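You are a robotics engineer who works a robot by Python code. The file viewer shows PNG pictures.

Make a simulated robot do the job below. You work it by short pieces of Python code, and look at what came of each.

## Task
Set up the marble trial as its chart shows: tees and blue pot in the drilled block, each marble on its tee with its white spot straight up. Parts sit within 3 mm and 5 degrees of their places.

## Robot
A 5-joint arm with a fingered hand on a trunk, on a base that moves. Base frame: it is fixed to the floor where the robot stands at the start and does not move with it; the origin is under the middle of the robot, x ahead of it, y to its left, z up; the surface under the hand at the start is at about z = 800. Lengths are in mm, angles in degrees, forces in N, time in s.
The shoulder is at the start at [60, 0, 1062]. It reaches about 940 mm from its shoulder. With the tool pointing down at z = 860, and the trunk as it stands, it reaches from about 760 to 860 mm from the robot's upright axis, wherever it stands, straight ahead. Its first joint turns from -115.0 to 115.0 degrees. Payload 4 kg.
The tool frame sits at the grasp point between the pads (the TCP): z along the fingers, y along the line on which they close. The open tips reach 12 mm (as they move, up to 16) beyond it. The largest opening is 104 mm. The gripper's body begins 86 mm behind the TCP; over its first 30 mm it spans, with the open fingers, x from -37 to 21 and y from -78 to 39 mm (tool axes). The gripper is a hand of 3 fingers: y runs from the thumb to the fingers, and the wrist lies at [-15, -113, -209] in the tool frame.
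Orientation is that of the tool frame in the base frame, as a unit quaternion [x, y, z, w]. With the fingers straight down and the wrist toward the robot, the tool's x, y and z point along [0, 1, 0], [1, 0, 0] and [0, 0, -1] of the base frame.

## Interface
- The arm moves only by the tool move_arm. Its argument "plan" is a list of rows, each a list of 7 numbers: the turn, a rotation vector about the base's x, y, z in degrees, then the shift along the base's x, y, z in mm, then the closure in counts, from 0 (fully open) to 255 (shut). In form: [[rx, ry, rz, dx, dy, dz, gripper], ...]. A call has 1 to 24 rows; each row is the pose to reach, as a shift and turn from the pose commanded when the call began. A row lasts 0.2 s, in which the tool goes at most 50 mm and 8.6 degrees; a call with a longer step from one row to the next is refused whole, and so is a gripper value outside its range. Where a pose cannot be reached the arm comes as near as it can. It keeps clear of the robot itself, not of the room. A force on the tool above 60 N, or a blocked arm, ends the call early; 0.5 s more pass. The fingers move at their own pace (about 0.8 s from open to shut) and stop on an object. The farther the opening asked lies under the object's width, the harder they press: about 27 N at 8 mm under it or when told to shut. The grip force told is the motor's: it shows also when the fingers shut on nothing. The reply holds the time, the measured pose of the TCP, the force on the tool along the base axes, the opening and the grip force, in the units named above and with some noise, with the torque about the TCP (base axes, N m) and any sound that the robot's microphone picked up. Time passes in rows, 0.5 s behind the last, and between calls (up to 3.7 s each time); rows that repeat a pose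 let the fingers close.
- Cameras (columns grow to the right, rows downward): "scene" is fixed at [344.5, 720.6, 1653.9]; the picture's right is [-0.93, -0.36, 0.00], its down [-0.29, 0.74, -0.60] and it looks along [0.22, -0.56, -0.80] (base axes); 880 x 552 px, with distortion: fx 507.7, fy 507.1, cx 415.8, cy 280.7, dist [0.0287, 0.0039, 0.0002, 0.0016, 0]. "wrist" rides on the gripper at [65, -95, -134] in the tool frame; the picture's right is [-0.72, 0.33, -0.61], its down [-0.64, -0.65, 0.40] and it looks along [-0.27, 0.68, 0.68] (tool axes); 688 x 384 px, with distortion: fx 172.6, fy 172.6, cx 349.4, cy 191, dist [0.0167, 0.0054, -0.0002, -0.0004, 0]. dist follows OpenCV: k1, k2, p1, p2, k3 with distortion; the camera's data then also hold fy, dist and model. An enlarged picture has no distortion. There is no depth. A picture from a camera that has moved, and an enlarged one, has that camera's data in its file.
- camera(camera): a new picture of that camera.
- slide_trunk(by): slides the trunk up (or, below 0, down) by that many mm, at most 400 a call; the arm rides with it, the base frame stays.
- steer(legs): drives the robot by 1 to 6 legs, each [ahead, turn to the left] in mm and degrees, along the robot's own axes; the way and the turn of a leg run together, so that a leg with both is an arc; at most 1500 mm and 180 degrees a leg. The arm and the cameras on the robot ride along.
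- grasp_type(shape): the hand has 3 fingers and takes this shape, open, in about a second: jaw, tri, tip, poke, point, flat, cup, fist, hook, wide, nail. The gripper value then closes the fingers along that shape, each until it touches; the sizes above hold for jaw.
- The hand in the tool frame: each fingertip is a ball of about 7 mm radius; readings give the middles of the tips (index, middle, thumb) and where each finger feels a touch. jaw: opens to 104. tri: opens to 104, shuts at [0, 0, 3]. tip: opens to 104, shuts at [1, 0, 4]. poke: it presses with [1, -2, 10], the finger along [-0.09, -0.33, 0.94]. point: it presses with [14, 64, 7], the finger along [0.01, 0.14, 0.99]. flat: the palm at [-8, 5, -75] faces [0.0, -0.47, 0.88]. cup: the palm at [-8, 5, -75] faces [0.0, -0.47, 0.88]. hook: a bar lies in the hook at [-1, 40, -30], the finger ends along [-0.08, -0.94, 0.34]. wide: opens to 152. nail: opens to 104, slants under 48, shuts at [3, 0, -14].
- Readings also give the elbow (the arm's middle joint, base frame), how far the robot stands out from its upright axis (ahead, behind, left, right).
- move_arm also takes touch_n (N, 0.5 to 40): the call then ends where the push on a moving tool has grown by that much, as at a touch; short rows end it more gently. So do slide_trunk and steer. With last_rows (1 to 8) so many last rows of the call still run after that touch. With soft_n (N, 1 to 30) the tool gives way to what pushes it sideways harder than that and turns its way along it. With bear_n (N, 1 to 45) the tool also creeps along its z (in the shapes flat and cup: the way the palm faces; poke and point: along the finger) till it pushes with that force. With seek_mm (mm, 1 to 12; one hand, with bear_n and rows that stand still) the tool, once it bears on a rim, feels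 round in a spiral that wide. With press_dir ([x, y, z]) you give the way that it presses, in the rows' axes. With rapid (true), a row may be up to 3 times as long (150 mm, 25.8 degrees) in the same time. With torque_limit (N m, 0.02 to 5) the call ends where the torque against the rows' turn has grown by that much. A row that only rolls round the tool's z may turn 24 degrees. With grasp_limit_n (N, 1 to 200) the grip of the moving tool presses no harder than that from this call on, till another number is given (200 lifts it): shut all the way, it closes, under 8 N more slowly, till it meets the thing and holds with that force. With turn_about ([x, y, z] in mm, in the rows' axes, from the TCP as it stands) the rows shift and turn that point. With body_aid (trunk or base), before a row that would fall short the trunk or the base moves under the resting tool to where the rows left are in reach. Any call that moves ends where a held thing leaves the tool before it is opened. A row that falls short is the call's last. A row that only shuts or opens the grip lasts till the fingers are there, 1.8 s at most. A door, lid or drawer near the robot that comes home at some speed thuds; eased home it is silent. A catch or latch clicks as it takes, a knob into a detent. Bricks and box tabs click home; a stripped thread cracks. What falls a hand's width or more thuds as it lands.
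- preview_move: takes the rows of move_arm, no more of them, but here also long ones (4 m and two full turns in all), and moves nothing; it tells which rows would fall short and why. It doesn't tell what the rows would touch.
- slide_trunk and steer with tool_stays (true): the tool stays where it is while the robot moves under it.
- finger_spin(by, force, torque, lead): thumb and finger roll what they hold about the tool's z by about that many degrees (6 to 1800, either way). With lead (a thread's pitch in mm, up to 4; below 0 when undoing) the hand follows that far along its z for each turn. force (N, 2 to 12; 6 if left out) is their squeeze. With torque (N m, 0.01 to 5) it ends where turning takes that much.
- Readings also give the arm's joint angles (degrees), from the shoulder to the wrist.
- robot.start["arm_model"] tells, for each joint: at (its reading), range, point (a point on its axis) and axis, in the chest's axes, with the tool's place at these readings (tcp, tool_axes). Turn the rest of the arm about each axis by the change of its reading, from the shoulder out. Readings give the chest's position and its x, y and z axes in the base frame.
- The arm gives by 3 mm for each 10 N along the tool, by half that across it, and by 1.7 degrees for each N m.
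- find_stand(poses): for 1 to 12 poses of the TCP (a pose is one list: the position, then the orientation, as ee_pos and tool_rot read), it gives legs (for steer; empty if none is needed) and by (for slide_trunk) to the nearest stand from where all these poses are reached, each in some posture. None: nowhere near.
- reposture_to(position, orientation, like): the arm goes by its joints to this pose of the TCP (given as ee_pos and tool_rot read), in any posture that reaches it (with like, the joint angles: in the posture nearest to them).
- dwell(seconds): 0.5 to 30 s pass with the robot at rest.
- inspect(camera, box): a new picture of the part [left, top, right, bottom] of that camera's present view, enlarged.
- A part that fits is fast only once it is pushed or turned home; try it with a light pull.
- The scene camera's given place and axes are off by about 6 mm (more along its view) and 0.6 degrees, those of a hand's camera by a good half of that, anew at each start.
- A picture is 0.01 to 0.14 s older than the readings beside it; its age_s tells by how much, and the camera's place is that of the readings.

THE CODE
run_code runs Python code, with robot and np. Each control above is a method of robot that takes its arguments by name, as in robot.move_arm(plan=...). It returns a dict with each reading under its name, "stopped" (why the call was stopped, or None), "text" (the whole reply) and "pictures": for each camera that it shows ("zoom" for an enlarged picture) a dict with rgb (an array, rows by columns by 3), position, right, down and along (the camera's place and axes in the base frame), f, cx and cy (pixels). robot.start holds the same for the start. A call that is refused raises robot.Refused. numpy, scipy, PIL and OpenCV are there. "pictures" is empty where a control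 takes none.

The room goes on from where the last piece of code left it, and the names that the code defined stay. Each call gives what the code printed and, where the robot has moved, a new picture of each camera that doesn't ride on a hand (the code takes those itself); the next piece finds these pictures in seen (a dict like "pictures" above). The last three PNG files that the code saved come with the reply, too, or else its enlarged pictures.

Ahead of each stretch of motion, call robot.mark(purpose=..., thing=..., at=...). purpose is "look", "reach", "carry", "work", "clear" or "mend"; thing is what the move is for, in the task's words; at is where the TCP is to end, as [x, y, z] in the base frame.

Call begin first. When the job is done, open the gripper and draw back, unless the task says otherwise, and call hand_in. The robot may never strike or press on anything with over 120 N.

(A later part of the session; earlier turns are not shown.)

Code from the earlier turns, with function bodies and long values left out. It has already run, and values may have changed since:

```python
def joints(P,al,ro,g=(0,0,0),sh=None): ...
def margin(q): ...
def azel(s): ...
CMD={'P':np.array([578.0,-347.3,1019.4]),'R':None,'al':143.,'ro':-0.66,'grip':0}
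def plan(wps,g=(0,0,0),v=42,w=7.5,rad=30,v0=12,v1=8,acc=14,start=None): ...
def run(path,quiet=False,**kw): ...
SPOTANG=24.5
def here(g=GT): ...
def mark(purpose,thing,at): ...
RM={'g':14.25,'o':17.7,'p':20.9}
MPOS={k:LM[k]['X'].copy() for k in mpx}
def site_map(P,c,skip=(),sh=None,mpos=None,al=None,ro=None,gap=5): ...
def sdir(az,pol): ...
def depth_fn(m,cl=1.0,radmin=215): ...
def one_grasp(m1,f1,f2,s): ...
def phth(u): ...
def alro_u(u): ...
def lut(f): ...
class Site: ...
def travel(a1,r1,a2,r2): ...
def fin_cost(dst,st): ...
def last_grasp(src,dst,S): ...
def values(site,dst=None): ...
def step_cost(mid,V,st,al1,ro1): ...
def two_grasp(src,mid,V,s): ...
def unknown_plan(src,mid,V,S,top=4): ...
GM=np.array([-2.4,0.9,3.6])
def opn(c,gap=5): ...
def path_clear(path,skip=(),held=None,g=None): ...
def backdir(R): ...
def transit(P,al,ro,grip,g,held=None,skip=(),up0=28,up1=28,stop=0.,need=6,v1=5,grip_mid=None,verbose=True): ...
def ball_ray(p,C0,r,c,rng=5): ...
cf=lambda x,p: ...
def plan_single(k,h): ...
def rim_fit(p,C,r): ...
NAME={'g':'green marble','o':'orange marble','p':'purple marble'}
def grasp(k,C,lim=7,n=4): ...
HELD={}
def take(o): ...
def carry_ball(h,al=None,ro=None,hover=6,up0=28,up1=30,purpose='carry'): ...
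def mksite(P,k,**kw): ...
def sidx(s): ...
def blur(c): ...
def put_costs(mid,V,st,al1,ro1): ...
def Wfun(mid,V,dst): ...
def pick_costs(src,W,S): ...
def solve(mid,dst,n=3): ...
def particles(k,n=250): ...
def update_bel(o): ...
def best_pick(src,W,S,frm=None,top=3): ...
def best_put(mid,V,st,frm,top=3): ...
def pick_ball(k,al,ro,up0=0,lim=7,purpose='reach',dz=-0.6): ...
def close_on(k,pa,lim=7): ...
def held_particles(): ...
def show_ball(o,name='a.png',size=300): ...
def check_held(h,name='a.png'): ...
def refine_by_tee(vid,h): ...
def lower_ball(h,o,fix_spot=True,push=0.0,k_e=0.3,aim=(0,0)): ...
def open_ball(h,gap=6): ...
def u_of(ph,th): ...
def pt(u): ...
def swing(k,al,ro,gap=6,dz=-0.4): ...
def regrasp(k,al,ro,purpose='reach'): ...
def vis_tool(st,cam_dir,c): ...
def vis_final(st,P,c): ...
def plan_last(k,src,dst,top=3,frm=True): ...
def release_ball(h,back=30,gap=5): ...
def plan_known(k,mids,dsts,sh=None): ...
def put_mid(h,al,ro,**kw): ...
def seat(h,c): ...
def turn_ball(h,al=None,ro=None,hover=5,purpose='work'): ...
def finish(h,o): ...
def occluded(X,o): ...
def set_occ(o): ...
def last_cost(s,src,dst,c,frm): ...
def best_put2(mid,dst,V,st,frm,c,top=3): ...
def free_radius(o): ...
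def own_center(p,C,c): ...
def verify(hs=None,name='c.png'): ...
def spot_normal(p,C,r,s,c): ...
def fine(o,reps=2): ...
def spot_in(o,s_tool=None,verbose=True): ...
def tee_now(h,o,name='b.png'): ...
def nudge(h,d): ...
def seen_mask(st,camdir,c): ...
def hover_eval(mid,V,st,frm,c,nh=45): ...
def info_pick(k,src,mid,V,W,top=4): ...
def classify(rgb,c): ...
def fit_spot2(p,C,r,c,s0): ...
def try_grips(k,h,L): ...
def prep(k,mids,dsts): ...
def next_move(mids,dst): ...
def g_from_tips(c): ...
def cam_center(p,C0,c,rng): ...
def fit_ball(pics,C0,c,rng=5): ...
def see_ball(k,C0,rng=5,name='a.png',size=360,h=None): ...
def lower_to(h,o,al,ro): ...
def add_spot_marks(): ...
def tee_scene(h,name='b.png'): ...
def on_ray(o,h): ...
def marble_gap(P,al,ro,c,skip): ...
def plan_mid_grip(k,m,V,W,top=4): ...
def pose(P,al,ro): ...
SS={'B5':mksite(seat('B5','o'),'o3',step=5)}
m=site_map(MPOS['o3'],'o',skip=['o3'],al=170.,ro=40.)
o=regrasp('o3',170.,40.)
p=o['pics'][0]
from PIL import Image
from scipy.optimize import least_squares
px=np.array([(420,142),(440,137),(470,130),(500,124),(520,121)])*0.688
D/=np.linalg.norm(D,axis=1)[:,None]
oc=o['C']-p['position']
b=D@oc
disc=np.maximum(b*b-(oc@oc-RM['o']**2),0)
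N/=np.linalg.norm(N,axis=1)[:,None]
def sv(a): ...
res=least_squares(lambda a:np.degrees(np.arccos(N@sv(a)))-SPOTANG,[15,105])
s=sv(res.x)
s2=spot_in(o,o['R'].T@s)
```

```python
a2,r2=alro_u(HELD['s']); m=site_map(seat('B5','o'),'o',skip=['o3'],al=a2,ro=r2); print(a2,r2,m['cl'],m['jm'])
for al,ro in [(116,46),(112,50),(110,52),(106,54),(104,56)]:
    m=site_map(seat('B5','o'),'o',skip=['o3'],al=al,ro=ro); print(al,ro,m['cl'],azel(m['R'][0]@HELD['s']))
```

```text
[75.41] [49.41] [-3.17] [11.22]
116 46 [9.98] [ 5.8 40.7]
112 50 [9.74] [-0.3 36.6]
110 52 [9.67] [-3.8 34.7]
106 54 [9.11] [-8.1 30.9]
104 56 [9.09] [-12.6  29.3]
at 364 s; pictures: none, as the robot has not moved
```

```python
o=turn_ball('B5',114.,48.)
if o is not None and np.linalg.norm(o['d'][:2])<3.5 and 2.5<o['d'][2]<10:
    if 's' in o: HELD['s']=o['R'].T@o['s']
    next_move(['B5'],'B5')
    o=lower_ball('B5',o,fix_spot=False)
    if np.linalg.norm(o['d'][:2])<1.6 and abs(o['d'][2])<1.6:
        o=open_ball('B5'); print(plan_last('o3',SS['B5'],SS['B5']))
```

```text
turn at B5 114.0 48.0 [44. 14.] clear [9.85] jm [44.7]
turn rows 11 (8, 0) score 2.2 [1, 4, 5, 6, 7, 7, 7, 6, 5, 4, 4]
t=366.5 stop=None P=[659.2  44.5 912.6] dP=[-0.28  1.05 -0.32] dR=[-0.14 -0.32  0.18] F=[-0.5, 1.0, -0.6] open=28.8 grip=7.0 chest=[0.1, -0.4, 1315.4]
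W145 mF5(-0.9,-0.5 r5.95 q1.0) mB4(-0.6,-0.6 r6.02 q1.0) mB3(-0.6,-0.6 r7.36 q1.0)
   rays miss by 0.7
ball [660.04  44.   907.26] q [0.51, 0.54] in tool [-3.99 -0.85  4.48] e [-0.15  0.71  0.36] eR [-0.09 -0.23 -0.01]
    rim fit [-1.  40.7] q 0.54
off seat [-0.85  0.87  4.74] spot [-1.  40.7] predicted [ 3.  38.4]
spot in tool [77. 44.] direct {'B5': -21}
B5 B5
   put 112.0 46.0 [44. 17.] d 19 spot [ 2.  38.9] grip [ 26. -15.] d 11 final [53. 14.] d 17 cost 43
   put 108.0 50.0 [50. 18.] d 15 spot [-4.7 35.1] grip [ 31. -14.] d 10 final [53. 14.] d 17 cost 43
t=367.3 stop=None P=[660.4  44.9 908.5] dP=[0.23 2.14 0.64] dR=[-0.14 -0.32  0.24] F=[-0.3, 0.9, 0.5] open=28.9 grip=7.2 chest=[-0.1, -0.4, 1315.5]
W146 mF5(-1.6,0.8 r5.96 q1.0) mB4(-1.2,0.7 r6.04 q1.0) mB3(-1.1,1.0 r7.40 q0.9)
ball [661.92  44.   902.55] q [0.51, 0.53] in tool [-4.1  -0.44  4.73] e [0.62 1.61 0.85] eR [-0.09 -0.26  0.04]
    rim fit [-1.1 40.5] q 0.56
off seat [1.03 0.87 0.04] spot [-1.1 40.5] predicted [-1.  40.7]
t=368.4 stop=None P=[660.5  44.9 908.3] dP=[0.33 2.14 0.44] dR=[-0.05 -0.27  0.29] F=[0.0, 0.3, -0.4] open=43.5 grip=0.1 chest=[-0.0, -0.4, 1315.4]
W147 mF5(-1.6,0.8 r5.96 q1.0) mB4(-1.2,0.7 r6.04 q1.0) mB3(-1.2,0.9 r7.37 q1.0)
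ball [661.07  42.88 902.03] q [0.51, 0.67] in tool [-5.35 -0.55  3.92] e [0.69 1.63 0.65] eR [-0.09 -0.23  0.05]
    rim fit [-7.6 39.4] q 0.52
open o3 B5 off seat [ 0.19 -0.25 -0.48] spot [-7.6 39.4] predicted [-1.  40.7]
   grip 148.0 54.0 [ 26. -15.] d 11 -> place [48. 18.] d 16 cost 44 vis [0.6 0.9]
   grip 148.0 58.0 [ 28. -17.] d 9 -> place [51. 15.] d 17 cost 45 vis [0.6 0.9]
   grip 148.0 50.0 [ 25. -14.] d 13 -> place [45. 20.] d 16 cost 47 vis [0.6 0.9]
(148.0, 54.0, np.float64(44.28821894960198))
at 368 s; pictures: scene, a.png, b.png
```

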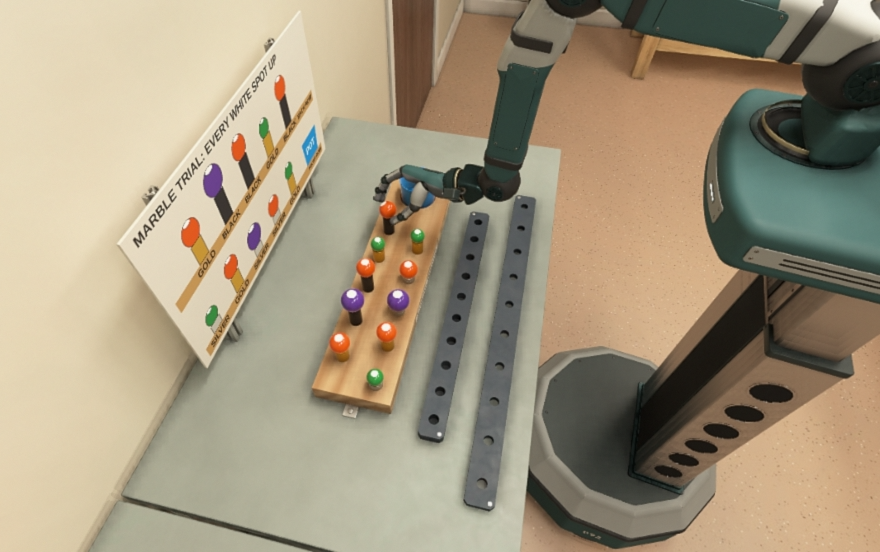

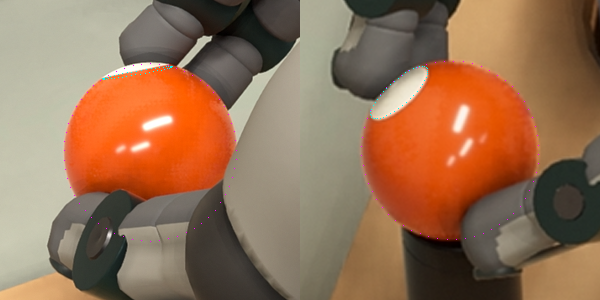

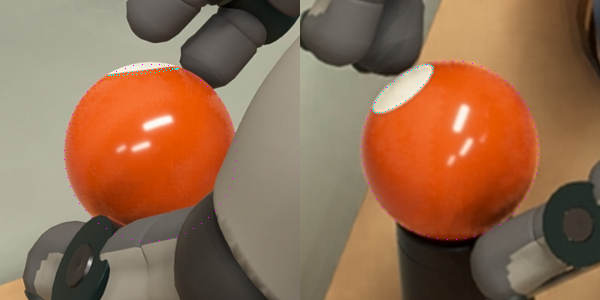

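```python
try_grips('o3','B5',[(148,54),(148,50)])
o=regrasp('o3',148.,52.)
print('spot',None if 's' not in o else azel(o['s']), 'final', phth(HELD['s']), alro_u(HELD['s']))
if 's' in o and np.linalg.norm(o['g']-GM)<4.5:
    o=finish('B5',turn_ball('B5'))
```

```text
(148, 54) [ 26. -15.] clear 4.5 -> final [48. 18.] clear 8.5 jm 44 [0.6 0.9]
(148, 50) [ 25. -14.] clear 5.2 -> final [45. 20.] clear 7.7 jm 44 [0.6 0.9]
swing rows 7 back,bend (4, 0) score 0.7 [14, 16, 18, 16, 13, 11, 9] own 3.2
t=371.7 stop=None P=[661.   42.6 907.7] dP=[-0.23 -0.87  1.22] dR=[ 0.22 -0.16 -0.14] F=[-0.4, -0.6, -0.4] open=29.4 grip=4.8 chest=[-0.0, -0.4, 1315.4]
tips [[5.6, 22.5, 4.3], [-10.6, 22.8, 3.9], [-0.3, -21.3, 3.5]] touch [[4.7, 17.1, 3.8], [-10.0, 18.1, 4.5], [-1.0, -17.1, 3.0]] meanF [0.02, -0.25, 0.16]
W148 mF5(-0.7,-0.4 r5.91 q1.0) mB4(-0.9,-0.6 r5.93 q1.0) mB3(-0.8,-1.0 r7.28 q0.9)
ball [660.64  42.46 901.56] q [0.39, 0.36] in tool [-3.93  1.45  4.57] e [0.45 0.17 1.07] eR [-0.02 -0.07 -0.12]
    rim fit [-6. 38.] q 0.71
spot [-6. 38.] final [47. 17.] (array([110.03]), array([47.76]))
turn at B5 110.03288140703066 47.76168269956001 [47. 17.] clear [8.72] jm [45.58]
turn rows 9 (8, 0) score 1.6 [0, 3, 5, 6, 6, 6, 5, 5, 4]
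t=373.9 stop=None P=[658.6  45.5 912.2] dP=[ 0.62  0.95 -0.6 ] dR=[ 0.   -0.02  0.17] F=[-0.7, 0.6, -0.6] open=29.2 grip=4.4 chest=[0.1, -0.4, 1315.4]
W149 mF5(-0.3,-0.2 r5.92 q1.0) mB4(-0.5,-0.7 r6.00 q1.0) mB3(-0.6,-1.4 r7.31 q0.9)
ball [661.39  44.4  908.11] q [0.48, 0.59] in tool [-3.36  1.06  4.15] e [0.9  0.85 0.04] eR [-0.06 -0.13  0.01]
    rim fit [34.2  1.5] q 0.81 | ellipse cam0 [98.1  2.2] used 0.95 view 54 | ellipse cam1 [79.3  1.2] used 0.89 view 45
off seat [0.5  1.27 5.6 ] spot [93.5  1.9] predicted [155.1   0.1]
t=374.7 stop=None P=[658.5  43.7 906.6] dP=[ 0.84  0.33 -0.11] dR=[-0.09 -0.02  0.22] F=[0.8, 0.4, -0.5] open=29.2 grip=5.3 chest=[-0.1, -0.4, 1315.5]
W150 mF5(-0.5,0.4 r5.91 q1.0) mB4(-0.7,0.1 r6.01 q1.0) mB3(-1.1,-0.6 r7.34 q0.9)
ball [660.5   43.06 902.4 ] q [0.47, 0.56] in tool [-3.25  1.1   4.11] e [0.35 0.54 0.35] eR [-0.06  0.11  0.01]
    rim fit [-29.1   1.5] q 0.76 | ellipse cam0 [26.4  0.1] used 0.94 view 53 | ellipse cam1 [-65.3   1. ] used 0.89 view 46
off seat [-0.38 -0.07 -0.11] spot [-49.8   0.3] predicted [1.3 0.2]
clear [12.4 12.4 14.8 22.1 29.2]
t=376.7 stop=None P=[646.1  41.3 934.2] dP=[0.34 0.09 0.04] dR=[-0.2   0.22  0.1 ] F=[-0.5, 0.4, -0.2] open=40.9 grip=0.0 chest=[-0.3, -0.4, 1315.4]
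W151 mF5(-1.2,-0.5 r5.92 q1.0) mB4(-1.2,-0.8 r6.03 q1.0) mB3(-1.3,-1.2 r7.32 q1.0)
ball [660.98  42.96 902.11] q [0.42, 0.71] in tool [-18.08   1.02  30.88] e [ 0.23 -0.15  0.4 ] eR [-0.18  0.08 -0.05]
    rim fit [-19.8   2.2] q 0.74 | ellipse cam0 [-5.   1.3] used 0.76 view 50 | ellipse cam1 [-27.5   1.9] used 0.74 view 47
RESULT o3 B5 off seat [ 0.09 -0.17 -0.41] spot [-15.2   1.6]
at 377 s; pictures: scene, a.png
```

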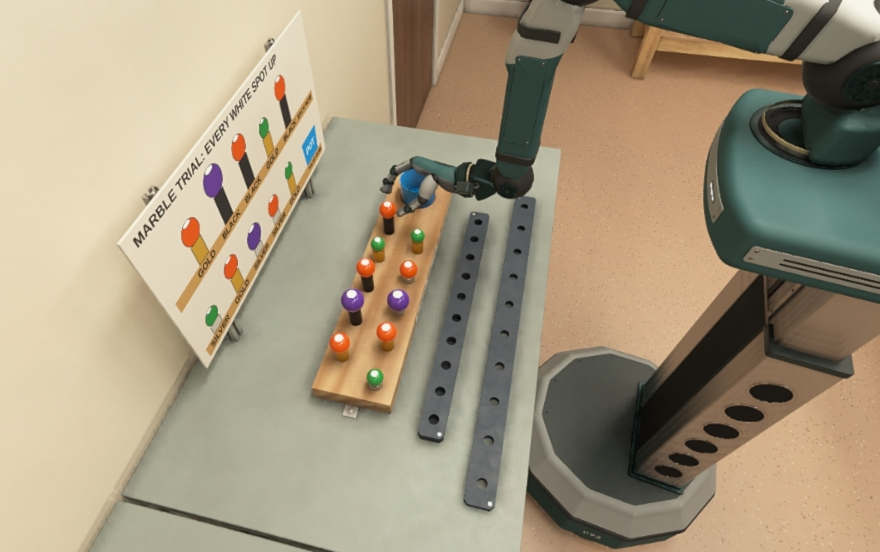

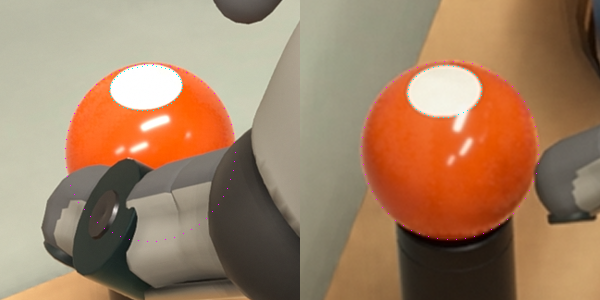

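```python
verify()
```

```text
F4 o2 off [-0.4  0.1 -0.2] outline [0.89] spot (array([37.6,  2.6]), 0.96)
F5 g3 off [-0.2 -0.2  0.1] outline [0.82] spot (array([85.8,  1.3]), 0.66)
B4 g1 off [-0.1  0.1 -0.2] outline [0.84] spot (array([-171.7,    1.4]), 0.84)
F3 p1 off [-0.3 -0.2  0.1] outline [0.84] spot (array([-42.9,   2.2]), 0.96)
F1 g2 off [-0.  -0.6  0.3] outline [0.83] spot (array([-10.7,   1. ]), 0.96)
F2 o4 off [0.3 0.  0.1] outline [0.78] spot (array([84.1,  1.1]), 0.93)
B1 o5 off [ 0.1 -0.   0.1] outline [0.85] spot (array([157.6,   1.3]), 0.99)
B3 o1 off [-0.3  0.  -0.1] outline [0.78] spot (array([-120.2,    0.9]), 0.94)
B2 p2 off [-0.2 -0.  -0. ] outline [0.91] spot (array([-99.7,   0.5]), 0.97)
B5 o3 off [-0.1  0.2 -0.2] outline [0.68] spot (array([-27.4,   2.2]), 0.7)
at 377 s; pictures: c.png
```

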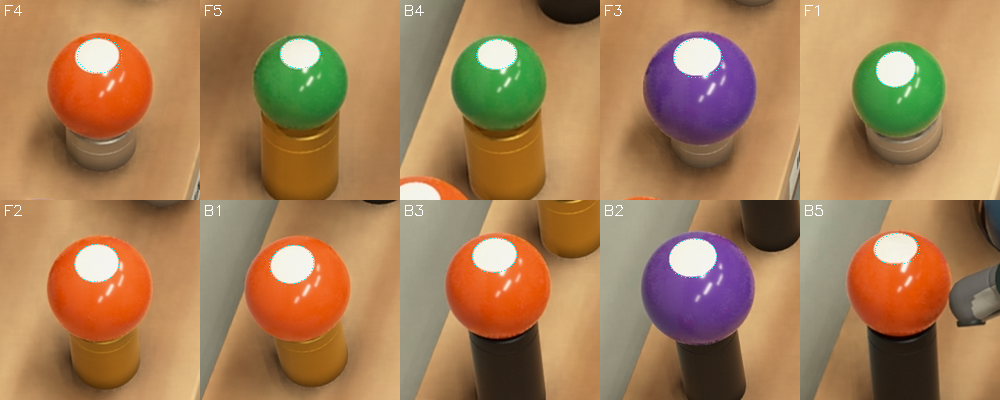

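```python
c0=here(GM); A=c0+backdir(CMD['R'])*55; E=np.array([560.,-10.,1100.])
pa=plan([(A,CMD['al'],CMD['ro'],CMD['grip']),(E,CMD['al'],CMD['ro'],0)],g=GM,rad=40,v0=10,v1=8,acc=11)
cl=path_clear(pa,[]); mg=[round(margin(joints(P+R@GM,a,b,GM))) for P,R,a,b,_ in pa]; print(len(pa),np.round(cl).astype(int).tolist(),mg)
if cl.min()>8 and min(mg)>4:
    mark('clear',NAME['o'],E); r=run(pa)
    verify(name='c.png')
    z=robot.inspect(camera='scene',box=[110,0,560,430])['pictures']['zoom']; Image.fromarray(z['rgb']).save('b.png')
    w=robot.camera(camera='wrist')['pictures']['wrist']; Image.fromarray(w['rgb']).save('a.png')
```

```text
8 [18, 33, 58, 92, 123, 152, 174, 189] [37, 33, 27, 21, 15, 11, 8, 6]
t=378.8 stop=None P=[ 556.2   -7.9 1103.4] dP=[-1.59  1.45 -0.37] dR=[-0.21 -0.11  0.2 ] F=[0.2, 0.1, -0.8] open=97.1 grip=0.1 chest=[-0.1, -0.4, 1315.4]
F4 o2 off [-0.4  0.2 -0.2] outline [0.94] spot (array([36.2,  2.7]), 0.91)
F5 g3 off [-0.1 -0.2  0.1] outline [0.82] spot (array([102.6,   1.1]), 0.83)
B4 g1 off [-0.1  0.2 -0.2] outline [0.82] spot (array([-164.6,    1.6]), 0.81)
F3 p1 off [-0.3 -0.2  0.1] outline [0.84] spot (array([-45.3,   2.2]), 0.92)
F1 g2 off [-0.  -0.6  0.2] outline [0.8] spot (array([-10.2,   0.9]), 0.97)
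F2 o4 off [0.3 0.  0.1] outline [0.74] spot (array([85.8,  1.2]), 0.93)
B1 o5 off [ 0.1 -0.   0. ] outline [0.85] spot (array([154.1,   1.3]), 1.0)
B3 o1 off [-0.3  0.  -0.1] outline [0.77] spot (array([-120.3,    0.8]), 0.94)
B2 p2 off [-0.2 -0.  -0. ] outline [0.9] spot (array([-103.8,    0.5]), 0.96)
B5 o3 off [-0.   0.2 -0.2] outline [0.73] spot (array([-26.5,   2.1]), 0.71)
at 386 s; pictures: scene, c.png, b.png, a.png
```

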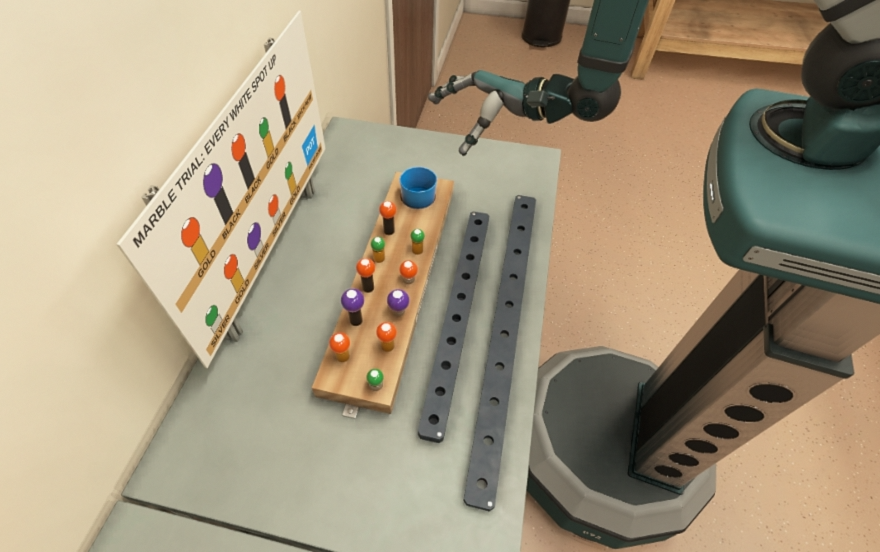

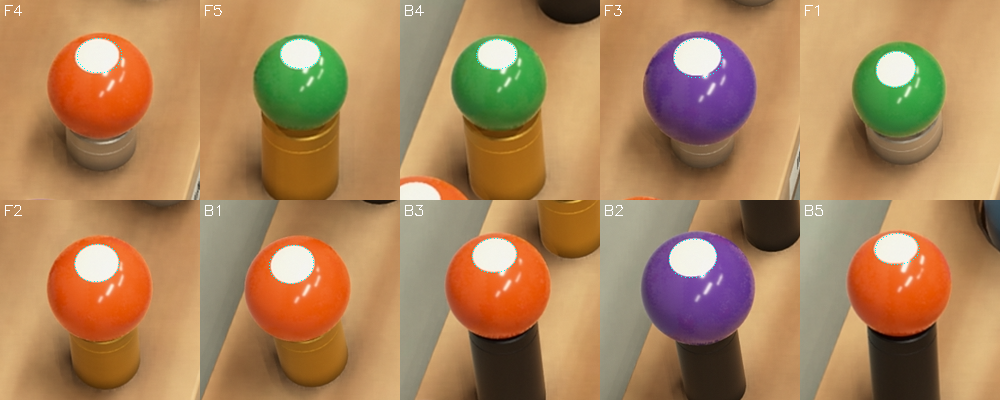

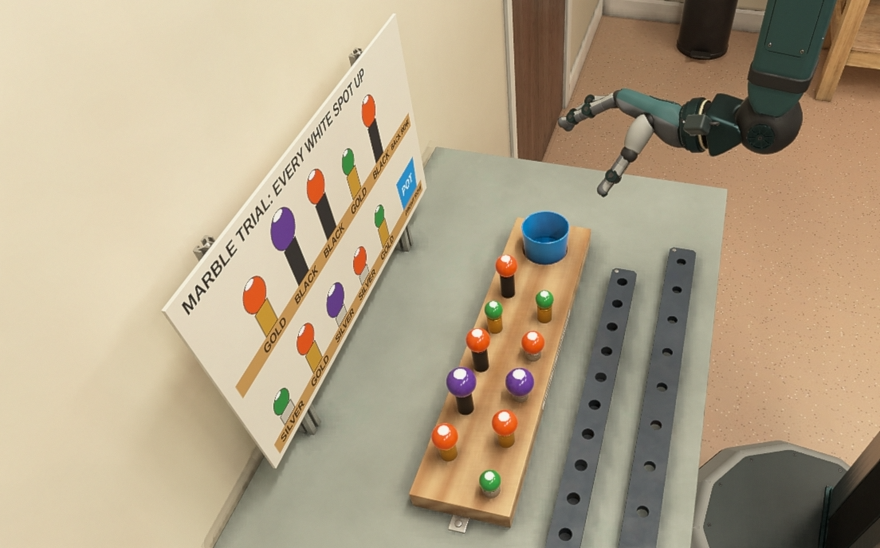

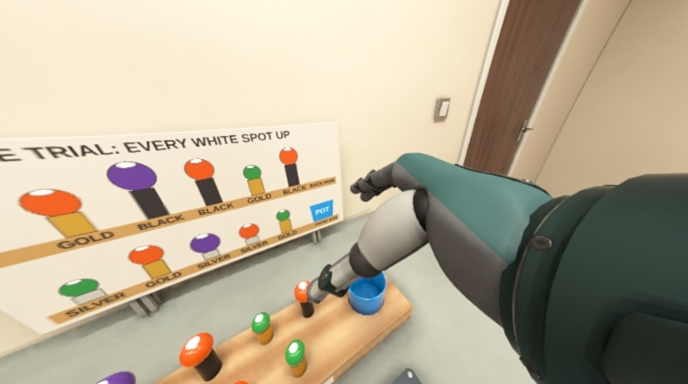

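```python
z=robot.inspect(camera='scene',box=[350,155,490,255])['pictures']['zoom']; Image.fromarray(z['rgb']).save('a.png')
z=robot.inspect(camera='wrist',box=[320,255,430,335])['pictures']['zoom']; Image.fromarray(z['rgb']).save('b.png')
```

```text
at 388 s; pictures: a.png, b.png
```

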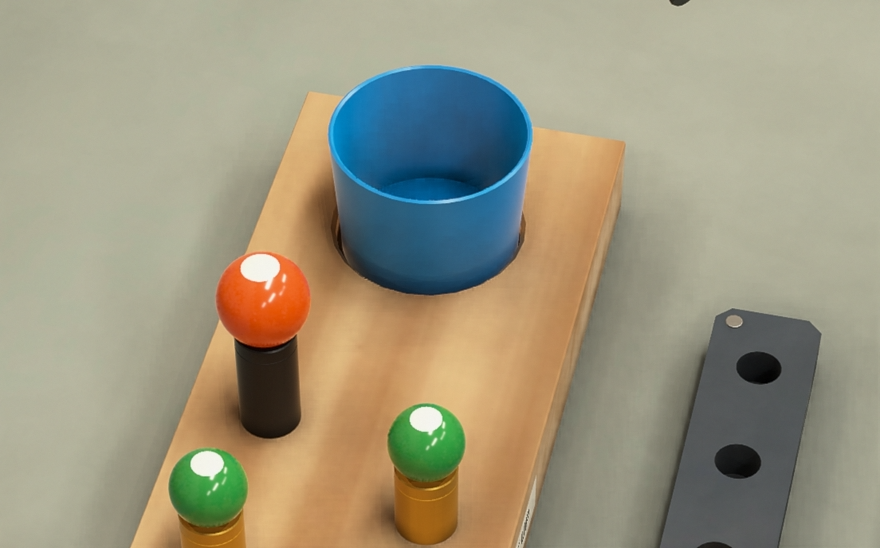

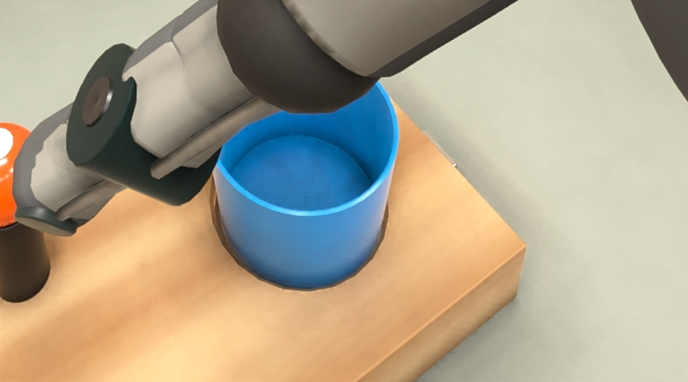

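Request:
hand_in()

```text
Handed in.
```

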